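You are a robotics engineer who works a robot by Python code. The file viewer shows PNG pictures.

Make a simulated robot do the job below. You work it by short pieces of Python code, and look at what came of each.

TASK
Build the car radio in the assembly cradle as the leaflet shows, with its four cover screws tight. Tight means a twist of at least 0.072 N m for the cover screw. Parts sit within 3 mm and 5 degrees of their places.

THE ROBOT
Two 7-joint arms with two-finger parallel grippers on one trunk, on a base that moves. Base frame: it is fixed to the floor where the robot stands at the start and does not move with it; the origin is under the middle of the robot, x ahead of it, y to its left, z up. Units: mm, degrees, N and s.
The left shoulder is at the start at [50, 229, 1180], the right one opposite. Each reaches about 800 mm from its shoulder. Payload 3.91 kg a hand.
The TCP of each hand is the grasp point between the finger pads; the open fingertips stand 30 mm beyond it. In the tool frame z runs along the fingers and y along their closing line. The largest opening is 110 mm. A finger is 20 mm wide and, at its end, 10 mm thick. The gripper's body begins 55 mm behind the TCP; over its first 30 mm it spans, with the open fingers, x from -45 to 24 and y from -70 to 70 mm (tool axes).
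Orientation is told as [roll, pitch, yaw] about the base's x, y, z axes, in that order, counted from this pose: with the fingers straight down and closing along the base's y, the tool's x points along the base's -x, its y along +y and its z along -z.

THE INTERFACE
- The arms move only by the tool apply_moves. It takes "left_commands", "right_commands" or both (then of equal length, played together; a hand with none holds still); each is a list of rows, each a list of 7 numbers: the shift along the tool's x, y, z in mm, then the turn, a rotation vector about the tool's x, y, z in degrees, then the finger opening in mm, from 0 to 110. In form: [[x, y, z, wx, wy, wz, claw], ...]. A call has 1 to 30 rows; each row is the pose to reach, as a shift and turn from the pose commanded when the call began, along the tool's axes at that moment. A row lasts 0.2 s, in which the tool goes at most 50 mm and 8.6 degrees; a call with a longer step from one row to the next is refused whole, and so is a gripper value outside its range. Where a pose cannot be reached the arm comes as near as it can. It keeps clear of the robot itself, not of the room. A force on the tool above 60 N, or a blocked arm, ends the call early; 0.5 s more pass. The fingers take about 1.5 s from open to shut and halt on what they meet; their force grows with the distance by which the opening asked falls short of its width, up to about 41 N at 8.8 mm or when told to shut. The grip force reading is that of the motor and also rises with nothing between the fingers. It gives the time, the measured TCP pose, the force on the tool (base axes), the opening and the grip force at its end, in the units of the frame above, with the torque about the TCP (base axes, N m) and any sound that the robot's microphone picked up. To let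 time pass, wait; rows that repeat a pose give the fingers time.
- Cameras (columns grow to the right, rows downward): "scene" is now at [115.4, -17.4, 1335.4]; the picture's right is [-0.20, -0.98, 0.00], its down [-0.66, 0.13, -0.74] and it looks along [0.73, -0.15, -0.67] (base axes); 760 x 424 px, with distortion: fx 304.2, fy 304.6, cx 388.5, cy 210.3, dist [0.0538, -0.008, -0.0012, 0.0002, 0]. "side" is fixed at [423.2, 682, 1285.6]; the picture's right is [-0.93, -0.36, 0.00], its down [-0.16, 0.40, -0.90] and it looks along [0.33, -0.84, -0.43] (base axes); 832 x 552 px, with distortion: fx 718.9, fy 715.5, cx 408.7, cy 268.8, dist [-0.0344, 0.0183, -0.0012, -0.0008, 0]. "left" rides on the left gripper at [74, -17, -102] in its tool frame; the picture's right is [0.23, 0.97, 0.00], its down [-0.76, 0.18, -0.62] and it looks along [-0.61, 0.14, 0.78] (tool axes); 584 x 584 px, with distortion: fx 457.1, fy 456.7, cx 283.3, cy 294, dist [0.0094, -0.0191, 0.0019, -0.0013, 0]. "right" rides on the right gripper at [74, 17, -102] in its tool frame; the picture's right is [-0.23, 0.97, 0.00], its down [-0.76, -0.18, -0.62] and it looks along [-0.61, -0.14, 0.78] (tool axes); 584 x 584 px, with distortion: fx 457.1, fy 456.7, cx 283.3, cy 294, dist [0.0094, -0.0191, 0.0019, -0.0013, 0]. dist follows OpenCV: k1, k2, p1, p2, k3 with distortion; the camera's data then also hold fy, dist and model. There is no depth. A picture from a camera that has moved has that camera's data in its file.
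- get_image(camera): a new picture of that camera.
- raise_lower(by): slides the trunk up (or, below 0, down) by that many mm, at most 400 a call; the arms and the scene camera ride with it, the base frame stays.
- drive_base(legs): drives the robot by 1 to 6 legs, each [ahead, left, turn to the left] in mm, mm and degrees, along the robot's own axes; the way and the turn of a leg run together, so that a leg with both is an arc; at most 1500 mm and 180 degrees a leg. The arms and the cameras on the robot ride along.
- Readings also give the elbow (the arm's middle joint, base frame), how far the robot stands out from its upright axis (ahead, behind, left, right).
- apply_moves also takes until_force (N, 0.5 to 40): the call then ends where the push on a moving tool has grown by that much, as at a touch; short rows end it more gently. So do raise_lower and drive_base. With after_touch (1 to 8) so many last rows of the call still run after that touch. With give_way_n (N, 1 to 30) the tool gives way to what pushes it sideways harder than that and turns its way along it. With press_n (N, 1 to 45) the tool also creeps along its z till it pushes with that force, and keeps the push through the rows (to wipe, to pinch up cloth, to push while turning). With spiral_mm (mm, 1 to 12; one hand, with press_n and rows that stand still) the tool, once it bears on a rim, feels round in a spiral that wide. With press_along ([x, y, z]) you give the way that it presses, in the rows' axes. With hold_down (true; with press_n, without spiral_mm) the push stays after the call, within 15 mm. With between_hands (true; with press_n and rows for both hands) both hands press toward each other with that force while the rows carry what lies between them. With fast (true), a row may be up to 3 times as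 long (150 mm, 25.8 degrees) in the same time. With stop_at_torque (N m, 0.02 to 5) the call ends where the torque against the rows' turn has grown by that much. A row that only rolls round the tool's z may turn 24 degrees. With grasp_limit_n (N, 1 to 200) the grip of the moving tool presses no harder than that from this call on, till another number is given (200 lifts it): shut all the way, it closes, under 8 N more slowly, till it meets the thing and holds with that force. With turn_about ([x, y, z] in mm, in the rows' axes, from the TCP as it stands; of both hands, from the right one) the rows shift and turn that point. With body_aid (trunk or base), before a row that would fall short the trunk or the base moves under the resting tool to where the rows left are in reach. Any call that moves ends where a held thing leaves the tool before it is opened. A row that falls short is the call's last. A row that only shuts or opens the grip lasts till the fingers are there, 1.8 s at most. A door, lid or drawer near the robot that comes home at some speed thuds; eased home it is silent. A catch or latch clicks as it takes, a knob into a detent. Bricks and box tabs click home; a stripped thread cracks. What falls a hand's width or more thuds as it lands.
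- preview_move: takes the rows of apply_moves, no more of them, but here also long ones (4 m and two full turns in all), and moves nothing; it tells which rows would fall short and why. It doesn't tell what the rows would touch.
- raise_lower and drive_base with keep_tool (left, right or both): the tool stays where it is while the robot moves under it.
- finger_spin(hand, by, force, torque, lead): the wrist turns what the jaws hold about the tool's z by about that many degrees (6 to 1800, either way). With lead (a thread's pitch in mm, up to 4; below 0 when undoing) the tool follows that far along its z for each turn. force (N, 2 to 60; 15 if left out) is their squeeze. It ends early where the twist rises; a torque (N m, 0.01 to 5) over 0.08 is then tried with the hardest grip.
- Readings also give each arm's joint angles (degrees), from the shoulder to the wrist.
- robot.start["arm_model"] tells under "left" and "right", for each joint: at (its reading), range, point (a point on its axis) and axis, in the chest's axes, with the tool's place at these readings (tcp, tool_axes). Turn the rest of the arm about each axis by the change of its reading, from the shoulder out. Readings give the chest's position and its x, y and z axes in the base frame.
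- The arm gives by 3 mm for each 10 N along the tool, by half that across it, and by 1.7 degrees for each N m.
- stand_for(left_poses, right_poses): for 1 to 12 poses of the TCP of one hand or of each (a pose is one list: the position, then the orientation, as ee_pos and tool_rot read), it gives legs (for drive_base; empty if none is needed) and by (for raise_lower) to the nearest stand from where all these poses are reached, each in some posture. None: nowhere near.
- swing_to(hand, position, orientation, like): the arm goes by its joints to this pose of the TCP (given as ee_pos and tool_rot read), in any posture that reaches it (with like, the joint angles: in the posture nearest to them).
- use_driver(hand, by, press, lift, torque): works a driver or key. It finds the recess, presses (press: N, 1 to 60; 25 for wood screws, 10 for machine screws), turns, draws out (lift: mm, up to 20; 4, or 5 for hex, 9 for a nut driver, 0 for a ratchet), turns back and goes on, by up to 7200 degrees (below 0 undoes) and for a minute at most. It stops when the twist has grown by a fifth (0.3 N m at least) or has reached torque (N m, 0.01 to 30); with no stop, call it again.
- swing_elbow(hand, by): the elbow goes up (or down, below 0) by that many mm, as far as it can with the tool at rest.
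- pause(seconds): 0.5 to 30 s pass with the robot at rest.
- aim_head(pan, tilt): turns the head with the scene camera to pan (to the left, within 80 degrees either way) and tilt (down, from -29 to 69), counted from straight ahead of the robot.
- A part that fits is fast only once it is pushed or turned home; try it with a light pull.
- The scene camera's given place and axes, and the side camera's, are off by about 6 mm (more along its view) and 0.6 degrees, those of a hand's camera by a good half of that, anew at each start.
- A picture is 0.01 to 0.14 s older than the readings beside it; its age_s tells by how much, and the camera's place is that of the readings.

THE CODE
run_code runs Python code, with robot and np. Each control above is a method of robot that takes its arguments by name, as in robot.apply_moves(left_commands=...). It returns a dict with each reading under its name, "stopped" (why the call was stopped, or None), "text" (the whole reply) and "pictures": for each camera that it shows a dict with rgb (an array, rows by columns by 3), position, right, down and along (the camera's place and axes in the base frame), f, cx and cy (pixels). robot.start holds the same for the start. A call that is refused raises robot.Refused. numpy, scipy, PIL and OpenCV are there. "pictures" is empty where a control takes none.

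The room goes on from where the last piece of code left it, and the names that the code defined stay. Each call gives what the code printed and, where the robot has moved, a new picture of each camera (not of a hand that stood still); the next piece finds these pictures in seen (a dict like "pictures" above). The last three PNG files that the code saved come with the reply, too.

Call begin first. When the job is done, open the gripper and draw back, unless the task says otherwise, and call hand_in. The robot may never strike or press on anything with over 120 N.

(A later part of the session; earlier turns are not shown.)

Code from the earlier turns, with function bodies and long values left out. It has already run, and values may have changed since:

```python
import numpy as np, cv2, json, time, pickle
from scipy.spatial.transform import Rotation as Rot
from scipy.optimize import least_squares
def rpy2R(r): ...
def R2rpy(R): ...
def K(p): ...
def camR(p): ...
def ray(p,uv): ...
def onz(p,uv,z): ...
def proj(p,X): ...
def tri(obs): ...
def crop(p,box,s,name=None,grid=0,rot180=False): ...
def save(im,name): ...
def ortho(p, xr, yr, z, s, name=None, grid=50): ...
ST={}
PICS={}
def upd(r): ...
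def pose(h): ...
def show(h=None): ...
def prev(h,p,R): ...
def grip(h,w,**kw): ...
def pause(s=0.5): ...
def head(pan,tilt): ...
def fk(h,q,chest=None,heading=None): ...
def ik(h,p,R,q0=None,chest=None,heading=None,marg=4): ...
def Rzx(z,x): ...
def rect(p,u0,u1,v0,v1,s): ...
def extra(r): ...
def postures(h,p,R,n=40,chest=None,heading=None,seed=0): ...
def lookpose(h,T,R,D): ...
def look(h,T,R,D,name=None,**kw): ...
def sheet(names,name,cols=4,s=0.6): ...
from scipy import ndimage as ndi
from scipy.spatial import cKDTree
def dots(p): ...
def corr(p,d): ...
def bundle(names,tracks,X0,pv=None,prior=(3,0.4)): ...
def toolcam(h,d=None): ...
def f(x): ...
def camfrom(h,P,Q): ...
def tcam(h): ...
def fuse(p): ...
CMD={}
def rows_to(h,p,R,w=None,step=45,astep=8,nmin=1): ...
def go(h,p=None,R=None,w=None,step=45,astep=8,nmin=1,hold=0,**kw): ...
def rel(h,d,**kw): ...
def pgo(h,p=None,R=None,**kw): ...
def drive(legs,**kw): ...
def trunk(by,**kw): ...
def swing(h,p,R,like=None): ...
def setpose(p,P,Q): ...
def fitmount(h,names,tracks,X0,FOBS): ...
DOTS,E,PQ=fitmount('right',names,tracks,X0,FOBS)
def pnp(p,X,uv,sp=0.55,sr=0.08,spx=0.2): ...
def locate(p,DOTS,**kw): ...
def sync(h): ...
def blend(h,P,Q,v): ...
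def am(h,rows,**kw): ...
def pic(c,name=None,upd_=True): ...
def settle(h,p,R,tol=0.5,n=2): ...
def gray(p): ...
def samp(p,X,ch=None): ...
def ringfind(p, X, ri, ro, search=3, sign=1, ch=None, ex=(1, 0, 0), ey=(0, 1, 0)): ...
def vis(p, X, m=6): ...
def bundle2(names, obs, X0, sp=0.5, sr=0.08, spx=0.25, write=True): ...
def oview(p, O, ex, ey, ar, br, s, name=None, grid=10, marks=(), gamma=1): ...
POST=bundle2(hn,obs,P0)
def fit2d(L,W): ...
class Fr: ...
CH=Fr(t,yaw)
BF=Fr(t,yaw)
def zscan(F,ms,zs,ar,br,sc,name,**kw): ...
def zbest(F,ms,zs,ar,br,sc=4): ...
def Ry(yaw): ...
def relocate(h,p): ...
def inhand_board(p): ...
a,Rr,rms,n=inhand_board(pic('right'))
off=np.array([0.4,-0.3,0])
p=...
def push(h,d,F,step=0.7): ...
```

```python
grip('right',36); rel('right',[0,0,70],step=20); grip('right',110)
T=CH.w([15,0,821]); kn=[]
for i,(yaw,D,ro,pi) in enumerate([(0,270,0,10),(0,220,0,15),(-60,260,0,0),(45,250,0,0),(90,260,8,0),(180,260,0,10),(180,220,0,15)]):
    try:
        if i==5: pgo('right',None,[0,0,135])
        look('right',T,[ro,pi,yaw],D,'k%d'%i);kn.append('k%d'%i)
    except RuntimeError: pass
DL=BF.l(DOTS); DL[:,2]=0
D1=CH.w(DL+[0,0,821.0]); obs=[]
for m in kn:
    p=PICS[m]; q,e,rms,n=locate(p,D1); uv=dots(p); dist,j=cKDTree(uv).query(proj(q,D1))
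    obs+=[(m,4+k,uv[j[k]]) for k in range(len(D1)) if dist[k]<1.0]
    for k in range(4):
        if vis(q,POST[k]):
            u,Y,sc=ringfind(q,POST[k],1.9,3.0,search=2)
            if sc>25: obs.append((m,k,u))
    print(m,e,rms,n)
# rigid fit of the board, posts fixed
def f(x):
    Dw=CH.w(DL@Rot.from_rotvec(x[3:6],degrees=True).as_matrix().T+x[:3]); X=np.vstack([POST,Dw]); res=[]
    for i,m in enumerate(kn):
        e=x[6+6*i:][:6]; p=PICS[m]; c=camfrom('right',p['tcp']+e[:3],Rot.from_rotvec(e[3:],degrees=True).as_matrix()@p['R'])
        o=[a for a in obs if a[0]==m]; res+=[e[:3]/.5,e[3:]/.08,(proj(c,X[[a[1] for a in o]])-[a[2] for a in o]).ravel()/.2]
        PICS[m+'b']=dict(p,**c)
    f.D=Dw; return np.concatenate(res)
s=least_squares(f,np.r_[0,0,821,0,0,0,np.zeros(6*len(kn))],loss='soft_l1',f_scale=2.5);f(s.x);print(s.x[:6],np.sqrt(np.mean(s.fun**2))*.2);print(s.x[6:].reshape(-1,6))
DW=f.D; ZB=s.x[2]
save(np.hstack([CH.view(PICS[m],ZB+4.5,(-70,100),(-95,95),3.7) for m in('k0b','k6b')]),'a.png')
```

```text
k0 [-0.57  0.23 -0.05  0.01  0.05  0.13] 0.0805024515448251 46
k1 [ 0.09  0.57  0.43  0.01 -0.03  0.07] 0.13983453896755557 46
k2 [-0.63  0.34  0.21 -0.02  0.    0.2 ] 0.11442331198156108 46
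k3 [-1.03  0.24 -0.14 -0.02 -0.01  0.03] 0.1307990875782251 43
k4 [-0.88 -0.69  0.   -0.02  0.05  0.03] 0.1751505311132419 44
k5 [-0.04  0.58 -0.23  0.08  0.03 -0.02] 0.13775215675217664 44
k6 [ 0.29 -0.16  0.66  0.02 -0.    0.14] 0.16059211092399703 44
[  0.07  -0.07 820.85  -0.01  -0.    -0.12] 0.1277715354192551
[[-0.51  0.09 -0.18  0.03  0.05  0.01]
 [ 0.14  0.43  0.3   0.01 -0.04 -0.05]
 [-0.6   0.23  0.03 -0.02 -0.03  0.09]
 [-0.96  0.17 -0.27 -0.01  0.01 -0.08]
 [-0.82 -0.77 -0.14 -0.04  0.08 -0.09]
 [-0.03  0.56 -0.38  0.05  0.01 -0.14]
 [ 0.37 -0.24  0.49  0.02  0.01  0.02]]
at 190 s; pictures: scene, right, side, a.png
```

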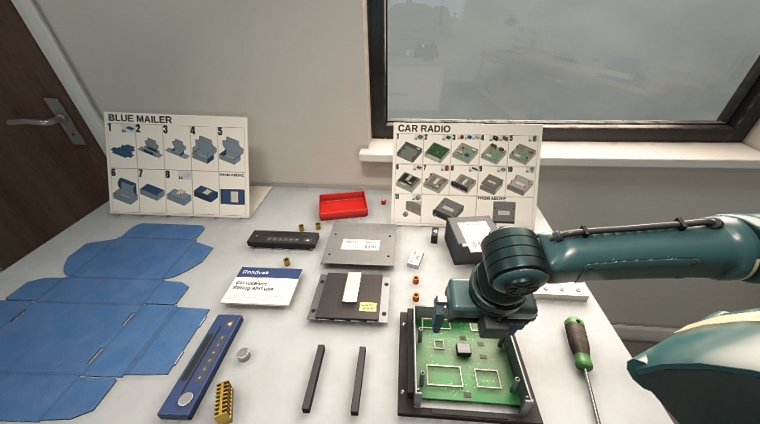

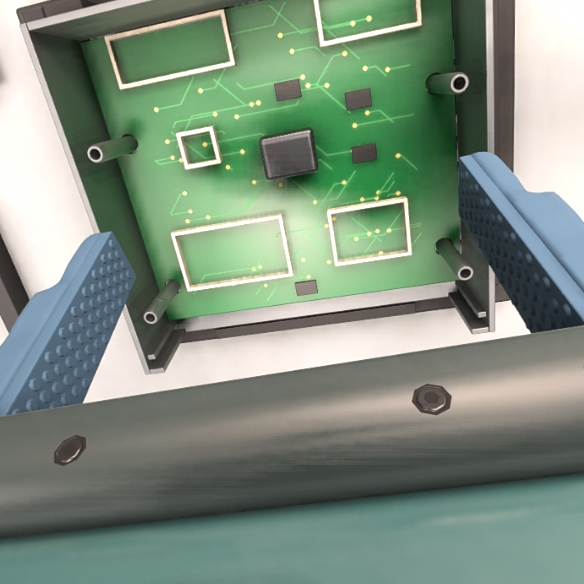

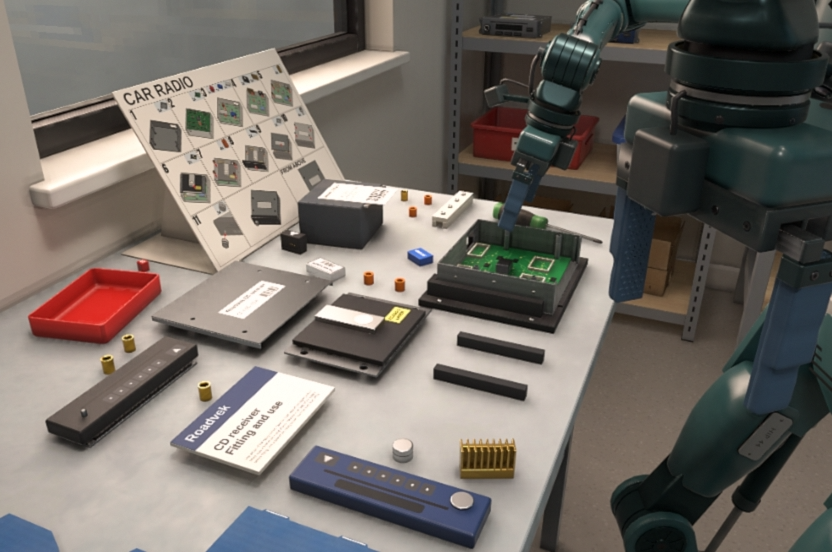

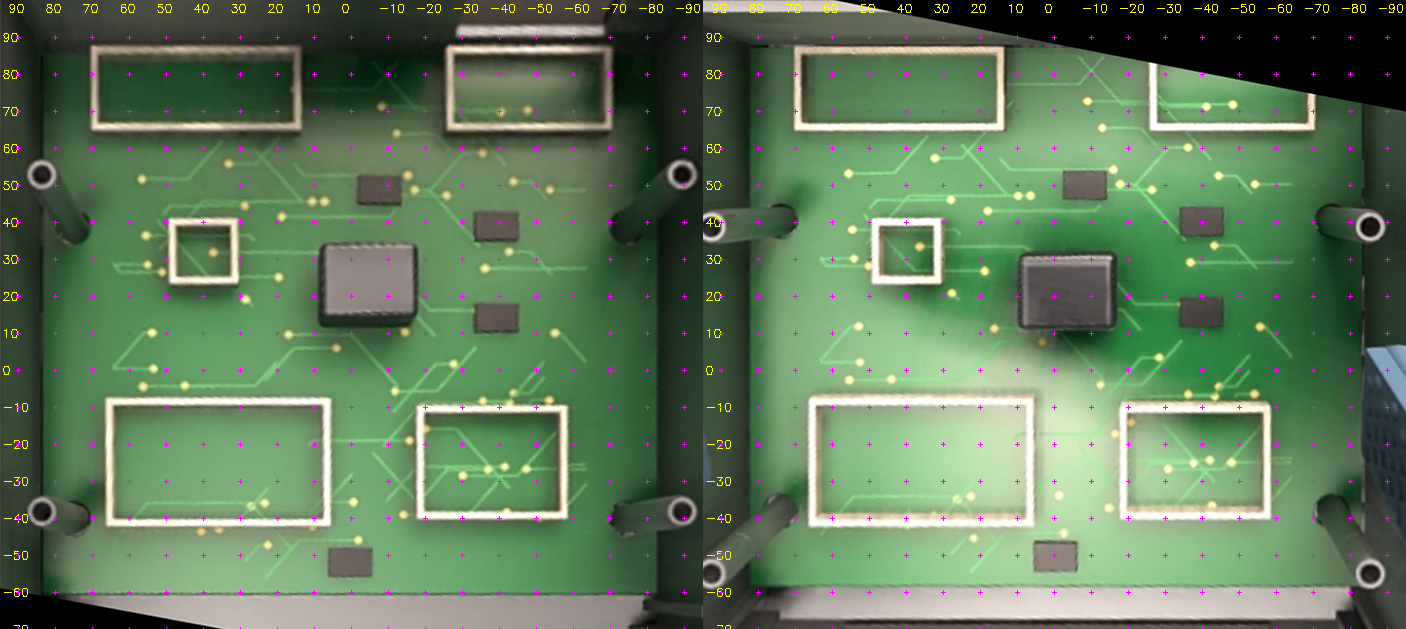

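```python
def merged(F,ms,z,ar,br,sc,how=np.nanmedian):
    V=[]
    for m in ms:
        p=PICS[m] if isinstance(m,str) else m
        v=F.view(p,z,ar,br,sc,grid=0).astype(np.float32); v[v.sum(2)==0]=np.nan; V.append(v)
    return np.nan_to_num(how(np.array(V),axis=0))
ms=[m+'b' for m in kn]
print(zbest(CH,ms[:5],np.arange(823,828,.25),(-48,-5),(-62,-14))[0])
sc=8; ar=(-60,100); br=(-85,85)
M=merged(CH,ms,ZB+4.7,ar,br,sc); g=M[...,0]+M[...,2]
def ridge(axis,c,rng):
    # centre and half-height edges of the bright wall near c
    if axis==0: pr=g[:,int((br[1]-rng[1])*sc):int((br[1]-rng[0])*sc)].mean(1); co=ar[1]-(np.arange(len(pr))+.5)/sc
    else: pr=g[int((ar[1]-rng[1])*sc):int((ar[1]-rng[0])*sc)].mean(0); co=br[1]-(np.arange(len(pr))+.5)/sc
    d=np.gradient(ndi.gaussian_filter1d(pr,1.5)); m=np.abs(co-c)<2.6
    return round(co[m][d[m].argmin()],2),round(co[m][d[m].argmax()],2)
SOCK={}
for n,(x0,x1,y0,y1) in dict(tuner=(-41,-8.5,6.5,65.5),sound=(-39,-10.5,-57.5,-18.5),red=(24.5,40,31.5,48.5),heat=(66,87,14.5,69.5),plug=(66,87,-69.5,-26.5)).items():
    e=[ridge(0,x0,(y0+3,y1-3)),ridge(0,x1,(y0+3,y1-3)),ridge(1,y0,(x0+3,x1-3)),ridge(1,y1,(x0+3,x1-3))]
    c=np.array([np.mean(e[:2]),np.mean(e[2:])]); inner=(e[1][0]-e[0][1],e[3][0]-e[2][1]); SOCK[n]=(c,inner); print(n,np.array(e).ravel(),c,np.array(inner))
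save(M.astype(np.uint8)[::1,::1],'a.png')
```

```text
825.25
tuner [-42.31 -40.06  -9.56  -7.44   5.56   7.69  64.44  66.31] [-24.84  36.  ] [30.5  56.75]
sound [-40.31 -38.06 -11.56  -9.56 -58.31 -56.44 -19.69 -17.56] [-24.87 -38.  ] [26.5  36.75]
red [23.19 25.19 38.94 40.94 30.56 32.56 47.31 49.31] [32.06 39.94] [13.75 14.75]
heat [64.81 66.56 85.56 87.44 13.69 15.44 68.44 70.31] [76.09 41.97] [19. 53.]
plug [ 64.81  66.56  85.56  87.44 -70.31 -68.44 -27.56 -25.69] [ 76.09 -48.  ] [19.   40.88]
at 190 s; pictures: a.png
```

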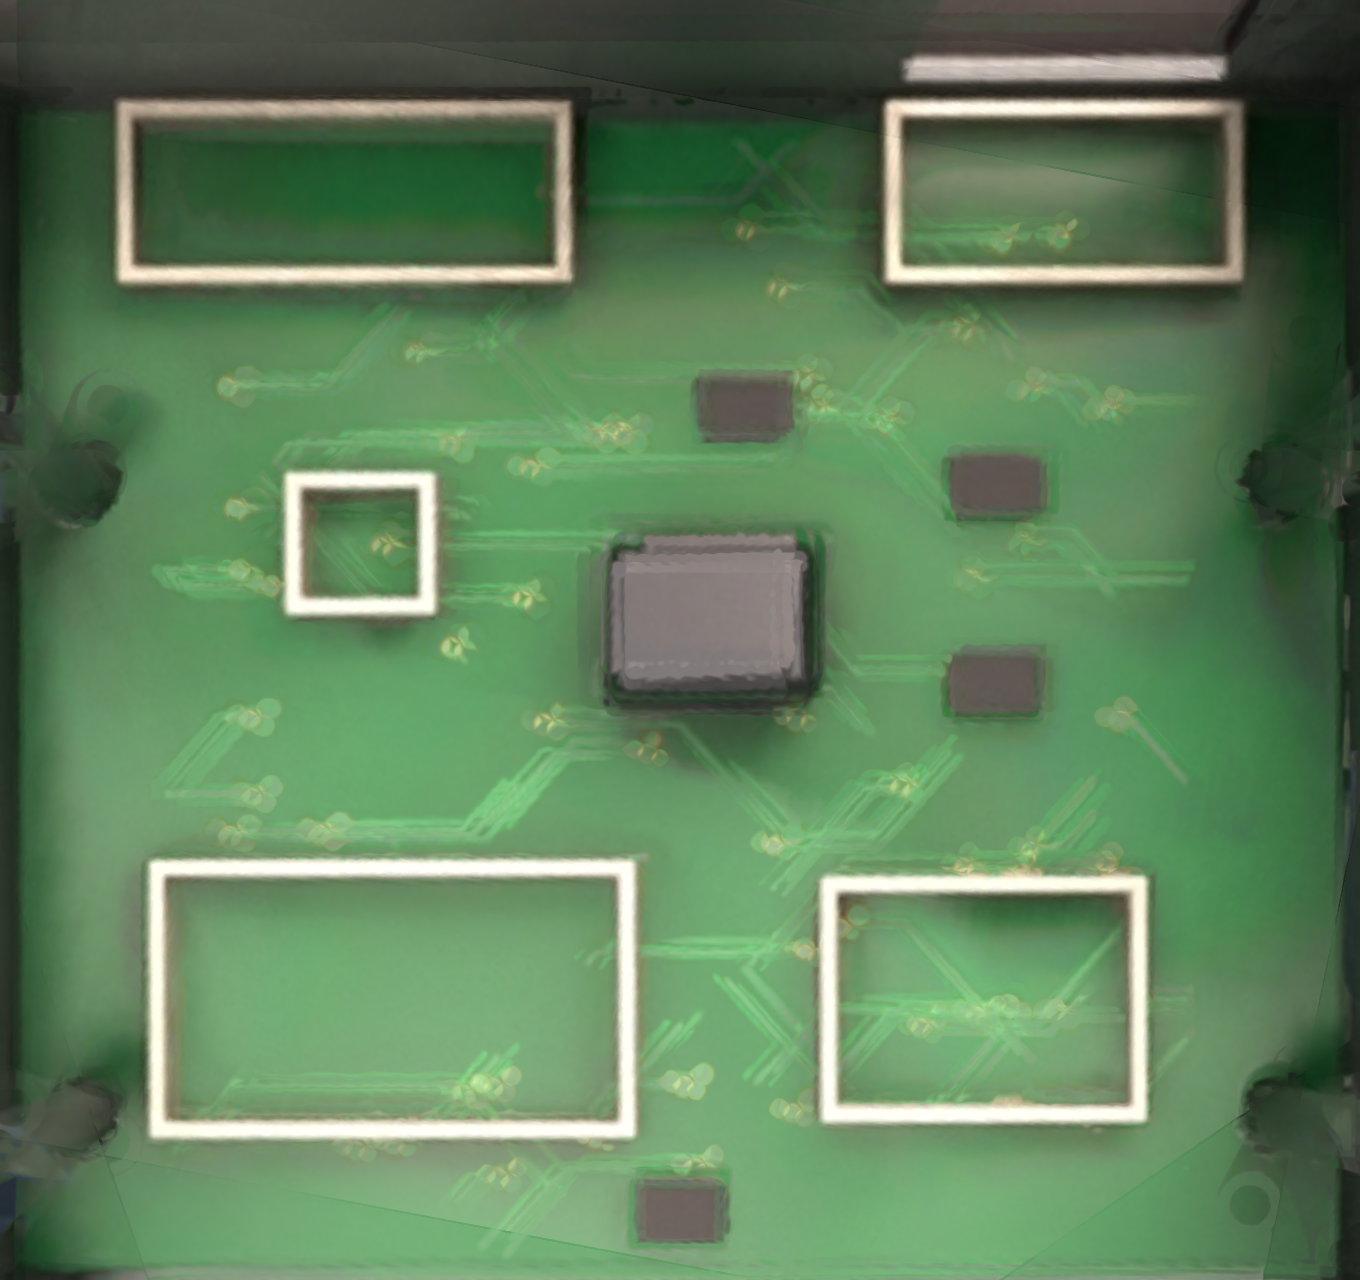

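```python
W=Fr([0,0],0)
pgo('right',[700,-262,960],[0,0,90])
for i,(yaw,D,ro,pi) in enumerate([(90,200,0,0),(40,200,0,0),(0,200,0,0),(-40,200,0,0)]):
    look('right',[785,-288,812],[ro,pi,yaw],D,'m%d'%i)
ms=['m%d'%i for i in range(4)]
print(zbest(W,ms,np.arange(805,825,1.),(760,810),(-315,-265)))
zscan(W,ms,[803,815],(755,815),(-320,-260),5.8,'a.png',grid=10)
```

```text
(np.float64(813.0), array([0.54, 0.57, 0.59, 0.61, 0.63, 0.66, 0.7 , 0.73, 0.74, 0.73, 0.68, 0.64, 0.59, 0.55, 0.5 , 0.46, 0.43, 0.39, 0.36, 0.34], dtype=float32))
at 201 s; pictures: scene, right, side, a.png
```

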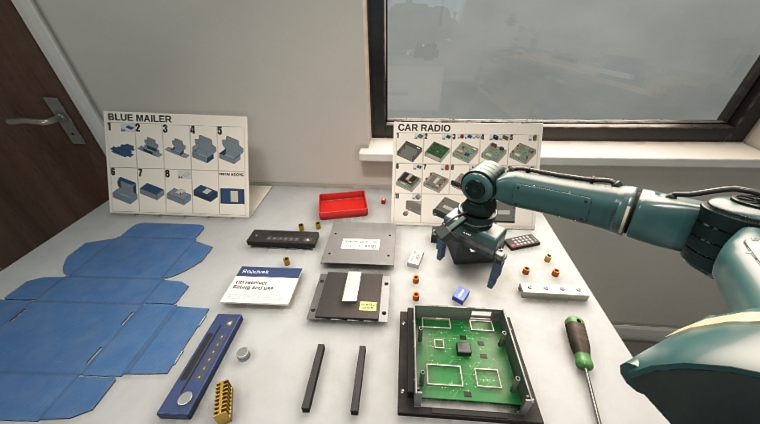

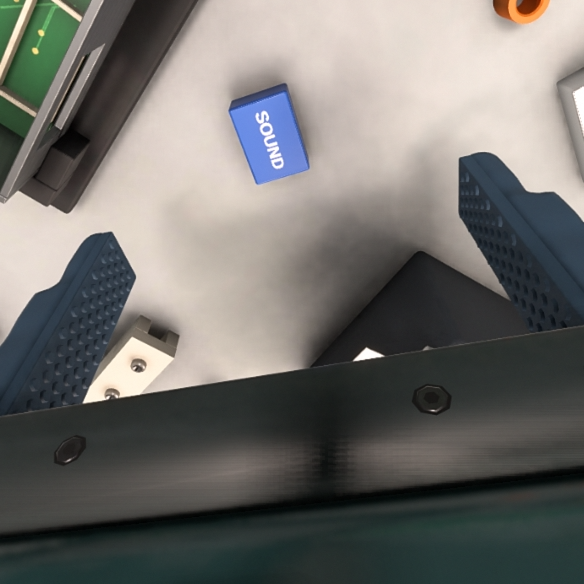

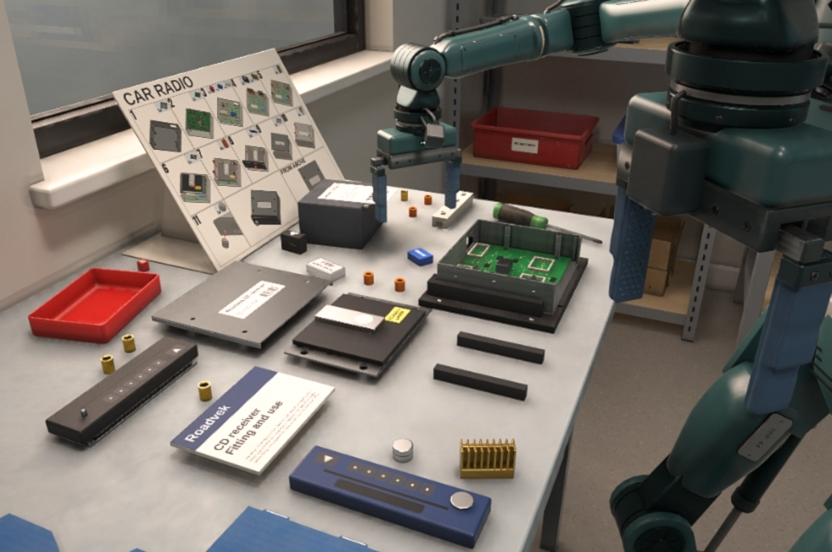

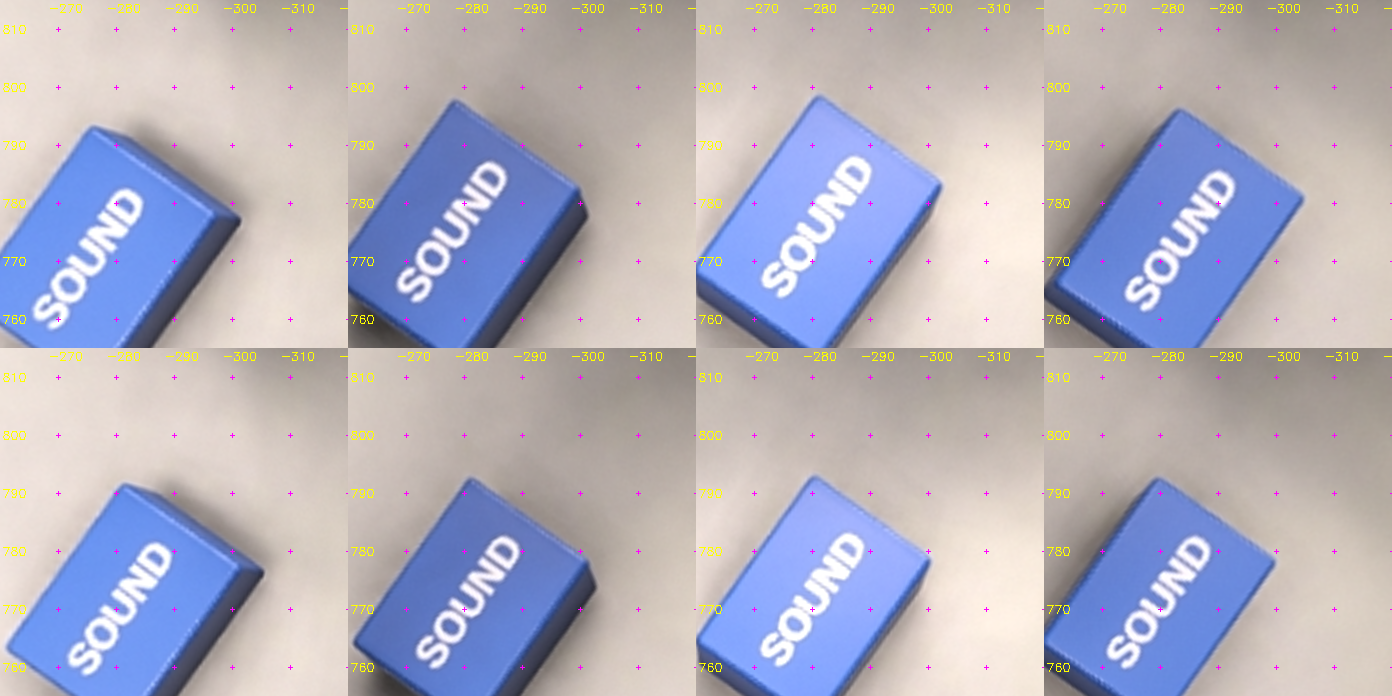

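```python
lib = r'''
def boxsegs(c,R,dims,cam,bottom=True):
    # c: middle of the box; gives the edges that face the camera
    d=np.array(dims)/2; o=R.T@(np.array(cam['position'])-c); out=[]
    for ax in range(3):
        a,b=[k for k in range(3) if k!=ax]
        for sa in(-1,1):
            for sb in(-1,1):
                fa=o[a]*sa>d[a]; fb=o[b]*sb>d[b]
                P=np.zeros(3);P[a]=sa*d[a];P[b]=sb*d[b];Q=P.copy();P[ax]=-d[ax];Q[ax]=d[ax]
                ok=(fa or fb) and (bottom or not(P[2]<0 and Q[2]<0))
                out.append((c+R@P,c+R@Q,ok))
    return out
def edgefit(ps,model,x0,sig,rads=(5,3,2,2),n=10,thr=6,usevis=True,name=None,scale=5,verbose=True,show_=None):
    x=np.array(x0,float); x0=x.copy(); sig=np.array(sig,float); ts=np.linspace(0.12,0.88,n)
    ims=[ndi.gaussian_filter(p['rgb'].astype(np.float32),(0.6,0.6,0)) for p in ps]
    for rad in rads:
        M=[]
        for ip,p in enumerate(ps):
            for k,(A,B,ok) in enumerate(model(x,p)):
                if not ok: continue
                X=A+(B-A)*ts[:,None]; U=proj(p,X); dv=U[-1]-U[0]
                if np.linalg.norm(dv)<3: continue
                dv/=np.linalg.norm(dv); nv=np.array([-dv[1],dv[0]]); s=np.arange(-rad-1,rad+1.01,0.25)
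                for t,X1,u in zip(ts,X,U):
                    if usevis and not vis(p,X1,3): continue
                    Q=u+s[:,None,None]*nv+np.array([-1,0,1])[None,:,None]*dv
                    pr=np.stack([ndi.map_coordinates(ims[ip][...,c],[Q[...,1],Q[...,0]],order=1).mean(1) for c in range(3)],1)
                    g=np.linalg.norm(pr[4:]-pr[:-4],axis=1); ss=s[2:-2]; gw=g*np.exp(-0.5*(ss/(rad*1.0))**2)
                    j=gw.argmax()
                    while 0<j<len(g)-1 and max(g[j-1],g[j+1])>g[j]: j+=1 if g[j+1]>g[j-1] else -1
                    if g[j]>thr and 0<j<len(g)-1: M.append((ip,k,t,u+ss[j]*nv,nv,min(1,g[j]/25)))
        def f(x):
            res=[(x-x0)/sig]
            for ip,p in enumerate(ps):
                m=[a for a in M if a[0]==ip]
                if not m: continue
                sg=model(x,p); X=np.array([sg[a[1]][0]+(sg[a[1]][1]-sg[a[1]][0])*a[2] for a in m])
                res.append(((proj(p,X)-[a[3] for a in m])*[a[4] for a in m]).sum(1)*[a[5] for a in m]/0.7)
            return np.concatenate(res)
        s=least_squares(f,x,loss='cauchy',f_scale=1.5); x=s.x
    if verbose: print('fit',x,'n',len(M),'med px',round(float(np.median(np.abs(s.fun[len(x):]))*0.7),2))
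    if name: save(np.hstack([overlay(p,model(x,p),size=min(700,1400//len(ps))) for p in ps]),name)
    return x
def overlay(p,segs,size=350,pad=12,col=(255,0,255),box=None,gamma=0.8):
    U=proj(p,np.array([s[i] for s in segs for i in(0,1)]))
    if box is None:
        c=(U.min(0)+U.max(0))/2; hw=int((U.max(0)-U.min(0)).max()/2+pad); box=(int(c[0])-hw,int(c[1])-hw,int(c[0])+hw,int(c[1])+hw)
    sc=size/(box[2]-box[0]); im=crop(p,box,sc); im=cv2.resize(im,(size,int(round(size*(box[3]-box[1])/(box[2]-box[0]))))); im=(255*(im/255.)**gamma).astype(np.uint8)
    for A,B,ok in segs:
        if ok:
            L=np.linalg.norm(proj(p,A)-proj(p,B))*sc
            for u in proj(p,A+(B-A)*np.linspace(0,1,max(2,int(L/7)))[:,None]): cv2.circle(im,(int((u[0]-box[0]+.5)*sc),int((u[1]-box[1]+.5)*sc)),1,col,-1)
    return im
def Rz(a): return Rot.from_euler('z',a,degrees=True).as_matrix()
def tablebox(x,p):  # cx,cy,yaw,lx,ly,z0,z1
    return boxsegs(np.array([x[0],x[1],(x[5]+x[6])/2]),Rz(x[2]),(x[3],x[4],x[6]-x[5]),p)
'''
open('lib7.py','w').write(lib); exec(lib)
xs=edgefit([PICS[m] for m in ms],tablebox,[772,-280.5,55,25,35.5,802,813.5],[3,3,5,2,2,3,3],name='a.png')
```

```text
fit [ 771.61 -280.39   54.77   25.52   34.9   799.25  814.4 ] n 338 med px 0.67
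at 201 s; pictures: a.png
```

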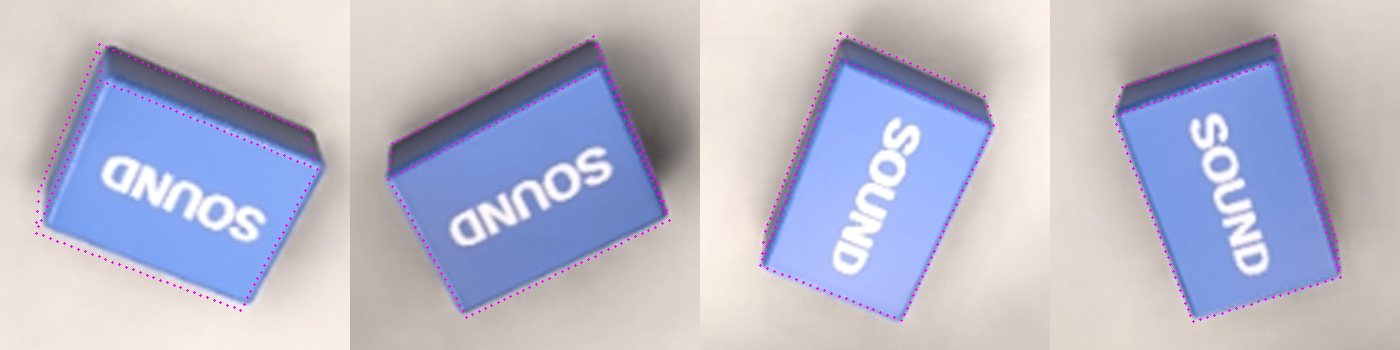

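```python
pgo('right',[800,-335,870],[0,0,55],w=0);grip('right',0)
go('right',[800,-335,838],None,step=10)
r=push('right',[0,0,-12],2,step=1);p=pic('right');print(p['tcp'],p['raw']['tcp']); ZT=p['tcp'][2]-30
rel('right',[0,0,45]); grip('right',45)
Rg=Ry(xs[2]+90)
pgo('right',[xs[0],xs[1],875],Rg,hold=2);p=pic('right','m4')
go('right',[xs[0],xs[1],858],Rg,hold=2);p=pic('right','m5')
xs=edgefit([PICS['m4'],PICS['m5']],tablebox,[*xs[:3],25.2,35.2,ZT,813.5],[2,2,3,.5,.5,.2,1],name='a.png')
```

```text
>> stopped in row 11 (right hand): the force on the tool changed by as much as was asked; the commanded pose now lies on the row's line, as far along as the tool got
   push -> [801.2, -334.7, 830.6] [-0.4, -0.2, -0.1] [0.0, 0.0, 0.0] w 0.2
[ 801.   -334.75  829.92] [ 801.2 -334.7  830.6]
fit [ 770.95 -280.28   54.46   25.86   35.69  799.96  813.4 ] n 180 med px 0.26
at 214 s; pictures: scene, right, side, a.png
```

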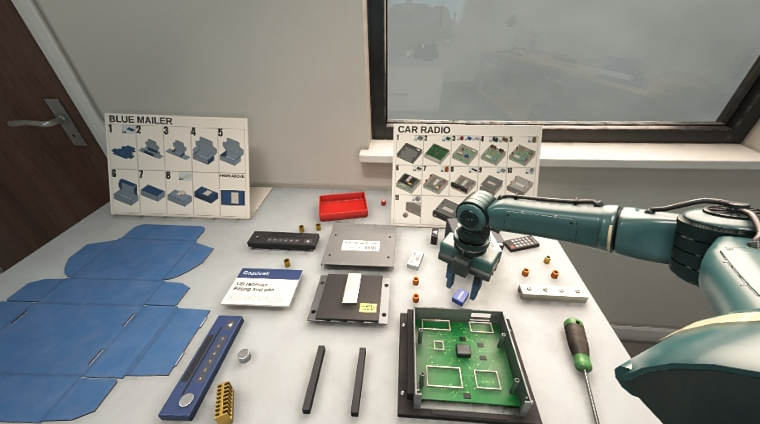

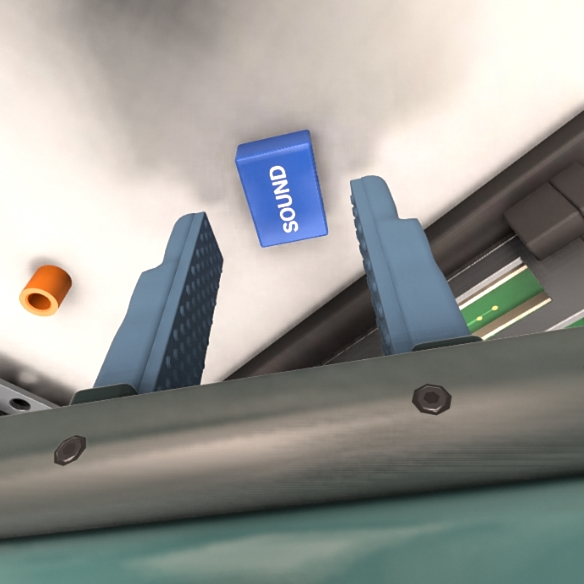

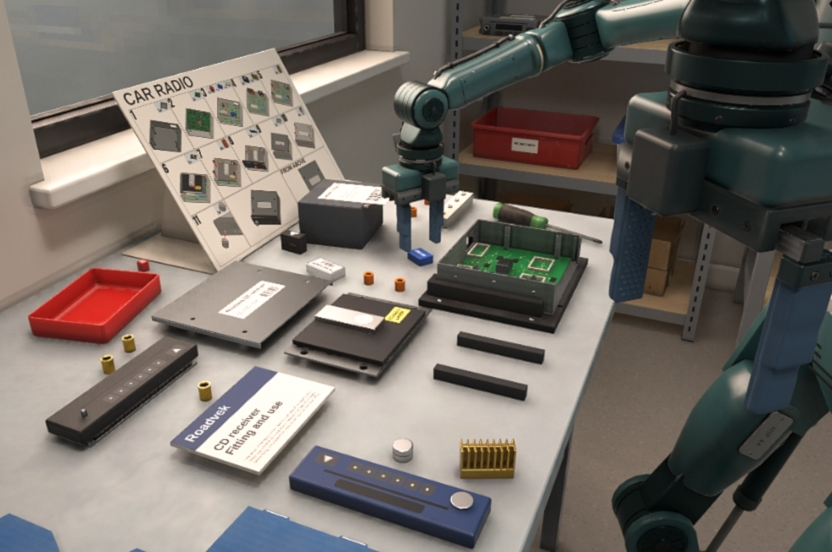

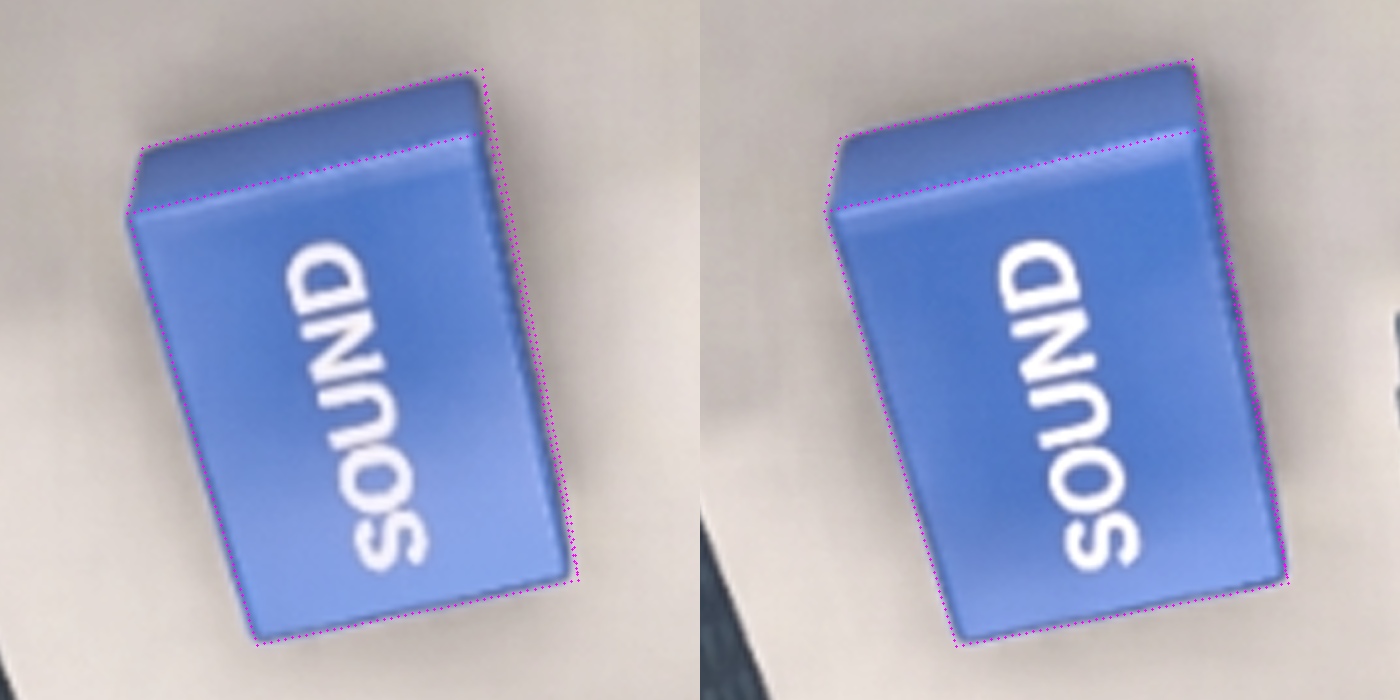

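```python
ZT=800.0
def held(x,p,dims):
    # x: the box's middle in the tool frame, and its turn from the frame Rb0
    R=p['R']@Rot.from_rotvec(x[3:6],degrees=True).as_matrix()@held.R0
    return boxsegs(p['tcp']+p['R']@x[:3],R,dims,p)
def inhand(h,c0,Rb0,dims,name='a.png',sig=(1,.3,.5,.5,1,.5),usevis=True,**kw):
    p=pic(h); held.R0=Rb0
    x=edgefit([p],lambda x,p:held(x,p,dims),[*c0,0,0,0],sig,name=name,usevis=usevis,**kw)
    return x[:3],Rot.from_rotvec(x[3:6],degrees=True).as_matrix()@Rb0
Rg=Ry(xs[2]+90)
go('right',[xs[0],xs[1],836.2],Rg,step=4,until_force=3); pic('right'); P,Q=CMD['right'];print(P)
grip('right',0,grasp_limit_n=20);pause(.5);show('right')
dims=(26,36,13.4); c0=Q.T@(np.array([xs[0],xs[1],ZT+6.7])-P); c0[1]=0; Rb0=Rg.T@Rz(xs[2])
rel('right',[0,0,30],step=8,hold=2)
c,Rb=inhand('right',c0,Rb0,dims);print(c0,c)
```

```text
[ 771.83 -280.27  835.44]
right pos [772.4, -280.5, 834.6] rot [-0.4, 0.2, 144.3] F [-0.7, 0.1, -0.5] T [-0.02, -0.02, 0.0] w 24.8 gf 17.3 q [59.6, 60.8, -81.1, 86.0, 76.1, -71.0, -93.1]
fit [-2.06 -0.07 30.08  0.25  0.05 -0.01] n 52 med px 0.22
[-0.6   0.   28.74] [-2.06 -0.07 30.08]
at 218 s; pictures: scene, right, side, a.png
```

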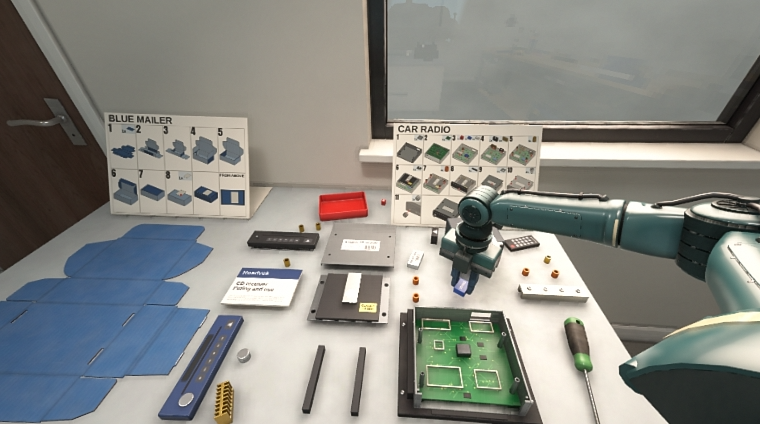

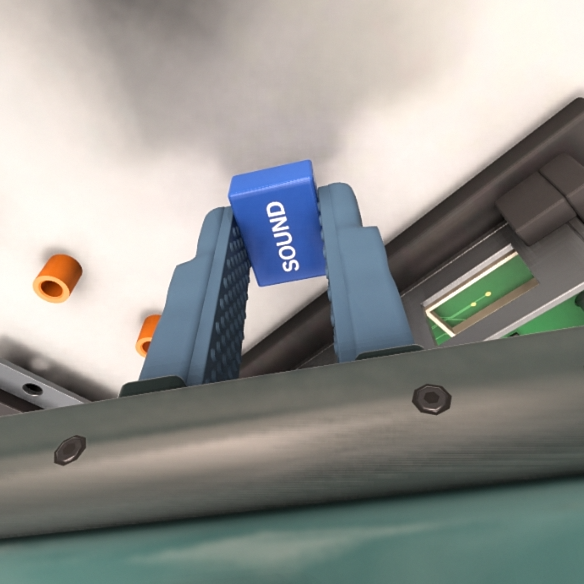

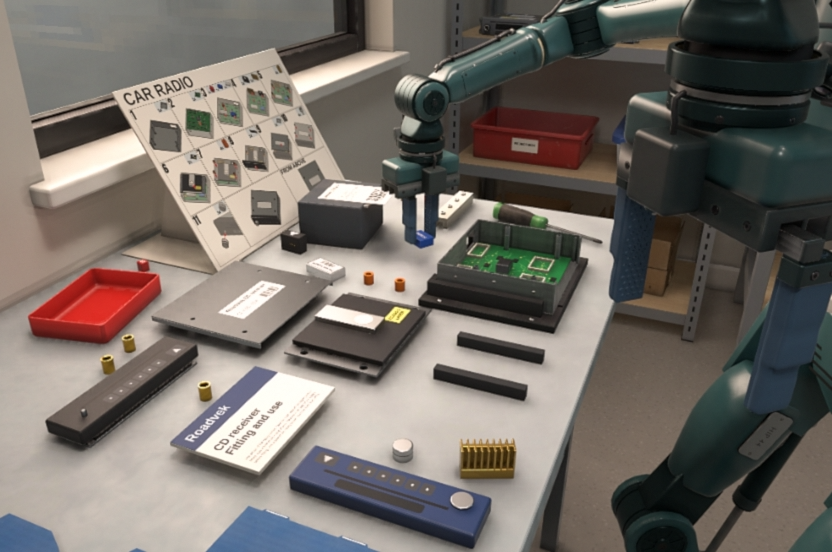

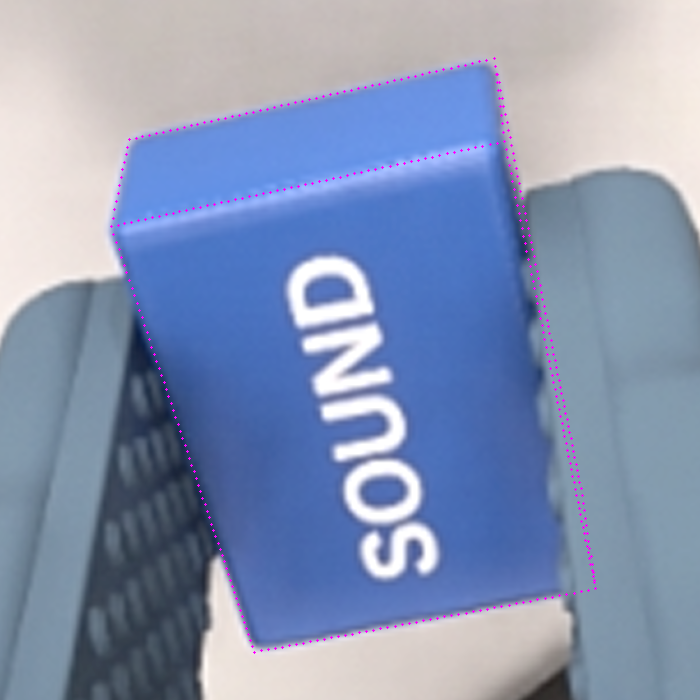

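```python
def dots(p,big=None):
    im=p['rgb'].astype(float); R,G,B=im[...,0],im[...,1],im[...,2]
    y=R-B
    if big is None: big=p['position'][2]-820<190
    s1,s2,hw=(2.0,6,5) if big else (1.2,4,3)
    g=ndi.gaussian_filter(y,s1)-ndi.gaussian_filter(y,s2)
    green=ndi.gaussian_filter(((G-R>8)&(G-B>12)).astype(float),9 if big else 5)
    mx=(g==ndi.maximum_filter(g,5))&(g>7)&(green>0.45)
    out=[]
    for v,u in zip(*np.nonzero(mx)):
        if v<hw+1 or u<hw+1 or u>582-hw or v>410: continue
        w=np.maximum(g[v-hw:v+hw+1,u-hw:u+hw+1]-0.45*g[v,u],0)
        vv,uu=np.mgrid[v-hw:v+hw+1,u-hw:u+hw+1]
        out.append([(w*uu).sum()/w.sum(),(w*vv).sum()/w.sum()])
    return np.array(out)
def loc(h='right',name=None,verbose=True):
    p=pic(h,name); q,e,rms,n=locate(p,DW,sp=0.8,sr=0.1,spx=0.25)
    if n>=6 and rms<0.6: relocate(h,q)
    else: print('  loc doubtful',n,rms); q=p
    if name: PICS[name]=q
    if verbose: print('  loc',n,round(rms,2),e[:3])
    return q
def toolfor(c,Rb,cw,Rw):
    Q=Rw@Rb.T; return cw-Q@c,Q
def partpose(h,c,Rb):
    P,Q=CMD[h]; return CH.l(P+Q@c),Rot.from_matrix(CH.R.T@Q@Rb).as_euler('xyz',degrees=True)
def servo(h,c,Rb,cl,n=4,tol=0.15,Rw=None,locf=None):
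    Rw=CH.R if Rw is None else Rw; locf=locf or loc
    P,Q=toolfor(c,Rb,CH.w(cl),Rw)
    for i in range(n):
        go(h,P,Q,step=10,hold=2); q=locf(h,verbose=False); a,r=partpose(h,c,Rb); print('  part',a-cl,r)
        if np.abs((a-cl)[:2]).max()<tol and abs((a-cl)[2])<0.8 and np.degrees(Rot.from_matrix(CMD[h][1].T@Q).magnitude())<0.3: break
    return q
c=np.array([-1.2,-0.05,28.7]); Rb=Rb0
rel('right',[0,0,50]); cl=np.array([-24.9,-38,ZB+6.7])
P,Q=toolfor(c,Rb,CH.w(cl+[0,0,60]),CH.R); pgo('right',P,Q,hold=1); loc()
servo('right',c,Rb,cl+[0,0,20],n=2)
q=servo('right',c,Rb,cl+[0,0,6.5])
def sockseg(n,z=4.5):
    cc,(lx,ly)=SOCK[n]; C=[CH.w([cc[0]+a*lx/2,cc[1]+b*ly/2,ZB+z]) for a,b in((1,1),(1,-1),(-1,-1),(-1,1))]
    return [(C[i],C[(i+1)%4],True) for i in range(4)]
save(overlay(q,sockseg('sound'),size=900,pad=30),'a.png')
```

```text
loc 26 0.11 [-0.34  0.46 -0.35]
  part [ 0.12 -0.23 -0.15] [-0.13 -0.31  0.26]
  part [ 0.21 -0.42 -0.18] [-0.12  0.13 -0.22]
  part [-0.34  1.05 -0.07] [ 0.12 -0.31  0.14]
  part [0.06 0.82 0.56] [0.13 0.06 0.11]
  part [ 0.37 -1.12 -0.58] [0.15 0.07 0.1 ]
  part [ 0.37 -0.48 -0.51] [-0.14  0.11 -0.37]
at 226 s; pictures: scene, right, side, a.png
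```

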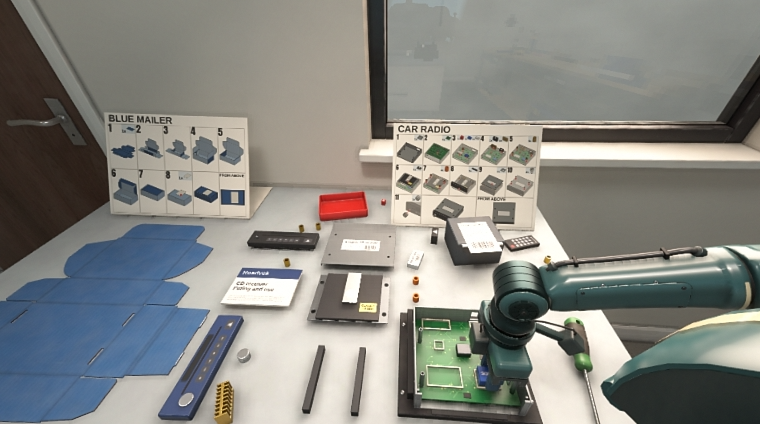

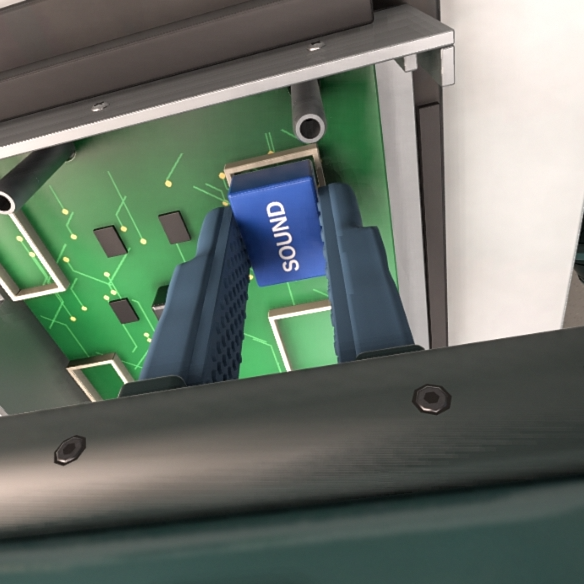

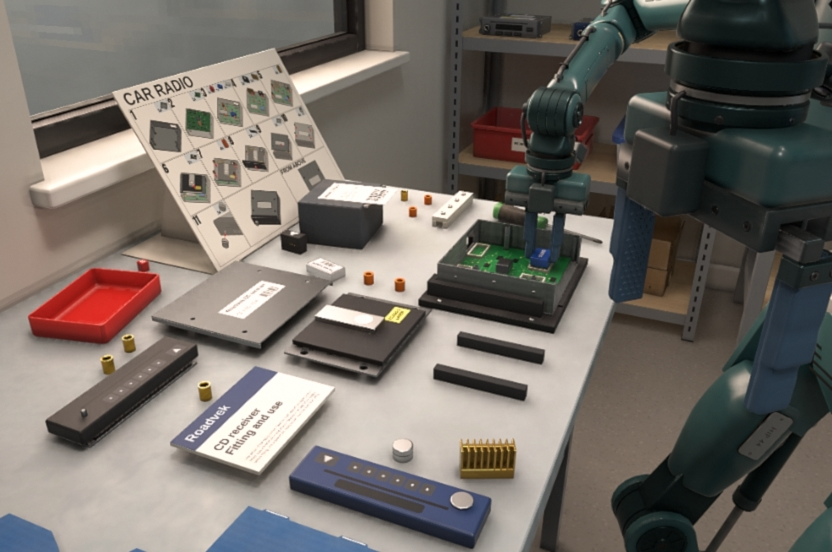

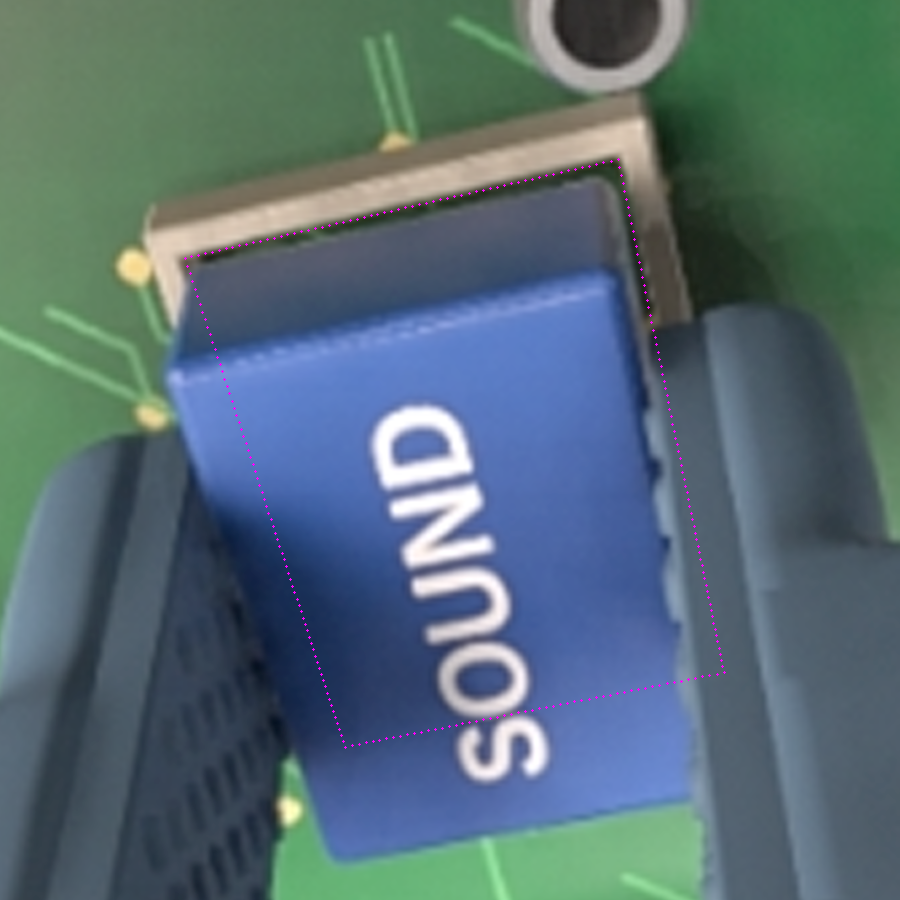

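```python
def servo(h,c,Rb,cl,n=5,tol=0.25,Rw=None,locf=None,gain=0.7,first=True):
    Rw=CH.R if Rw is None else Rw; locf=locf or loc
    P,Q=toolfor(c,Rb,CH.w(cl),Rw)
    for i in range(n):
        if i==0:
            if first: go(h,P,Q,step=8,hold=3)
        else:
            P0,Q0=CMD[h]; rv=Rot.from_matrix(Q@Q0.T).as_rotvec(); g2=gain if np.degrees(np.linalg.norm(rv))>0.25 else 0
            Qn=Rot.from_rotvec(rv*g2).as_matrix()@Q0; cw0=P0+Q0@c; cw=cw0+gain*(CH.w(cl)-cw0)
            go(h,cw-Qn@c,Qn,hold=3)
        q=locf(h,verbose=False); a,r=partpose(h,c,Rb); print('  part',a-cl,r)
        if np.abs((a-cl)[:2]).max()<tol and abs((a-cl)[2])<0.9 and np.degrees(Rot.from_matrix(CMD[h][1].T@Q).magnitude())<0.45: break
    return q
pause(1.0); loc(); print(partpose('right',c,Rb)[0]-cl)
q=servo('right',c,Rb,cl+[0,0,6.2],first=False)
r=push('right',[0,0,-9],4,step=0.7); q=loc(); print(partpose('right',c,Rb)[0]-cl)
save(overlay(q,sockseg('sound'),size=700,pad=30),'a.png')
```

```text
loc 14 0.12 [-0.06  0.25  0.  ]
[ 0.3  -0.25  5.99]
  part [ 0.28 -0.26 -0.16] [-0.17  0.15 -0.35]
  part [ 0.3  -0.16  0.69] [-0.17  0.12  0.11]
  part [ 0.36 -0.26  0.67] [-0.23  0.15  0.13]
  part [-0.18  0.64 -0.01] [ 0.04 -0.27  0.16]
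  part [-0.16  0.44 -0.08] [ 0.04 -0.28  0.15]
  >> heard: snap | stopped in row 13 (right hand): the force on the tool changed by as much as was asked; the commanded pose now lies on the row's line, as far along as the tool got
   push -> [582.1, -289.9, 855.5] [-0.6, -0.2, 0.8] [-0.02, -0.07, 0.01] w 24.8
  loc 14 0.13 [0.41 0.46 0.25]
[ 0.11  0.27 -0.5 ]
at 234 s; pictures: scene, right, side, a.png
```

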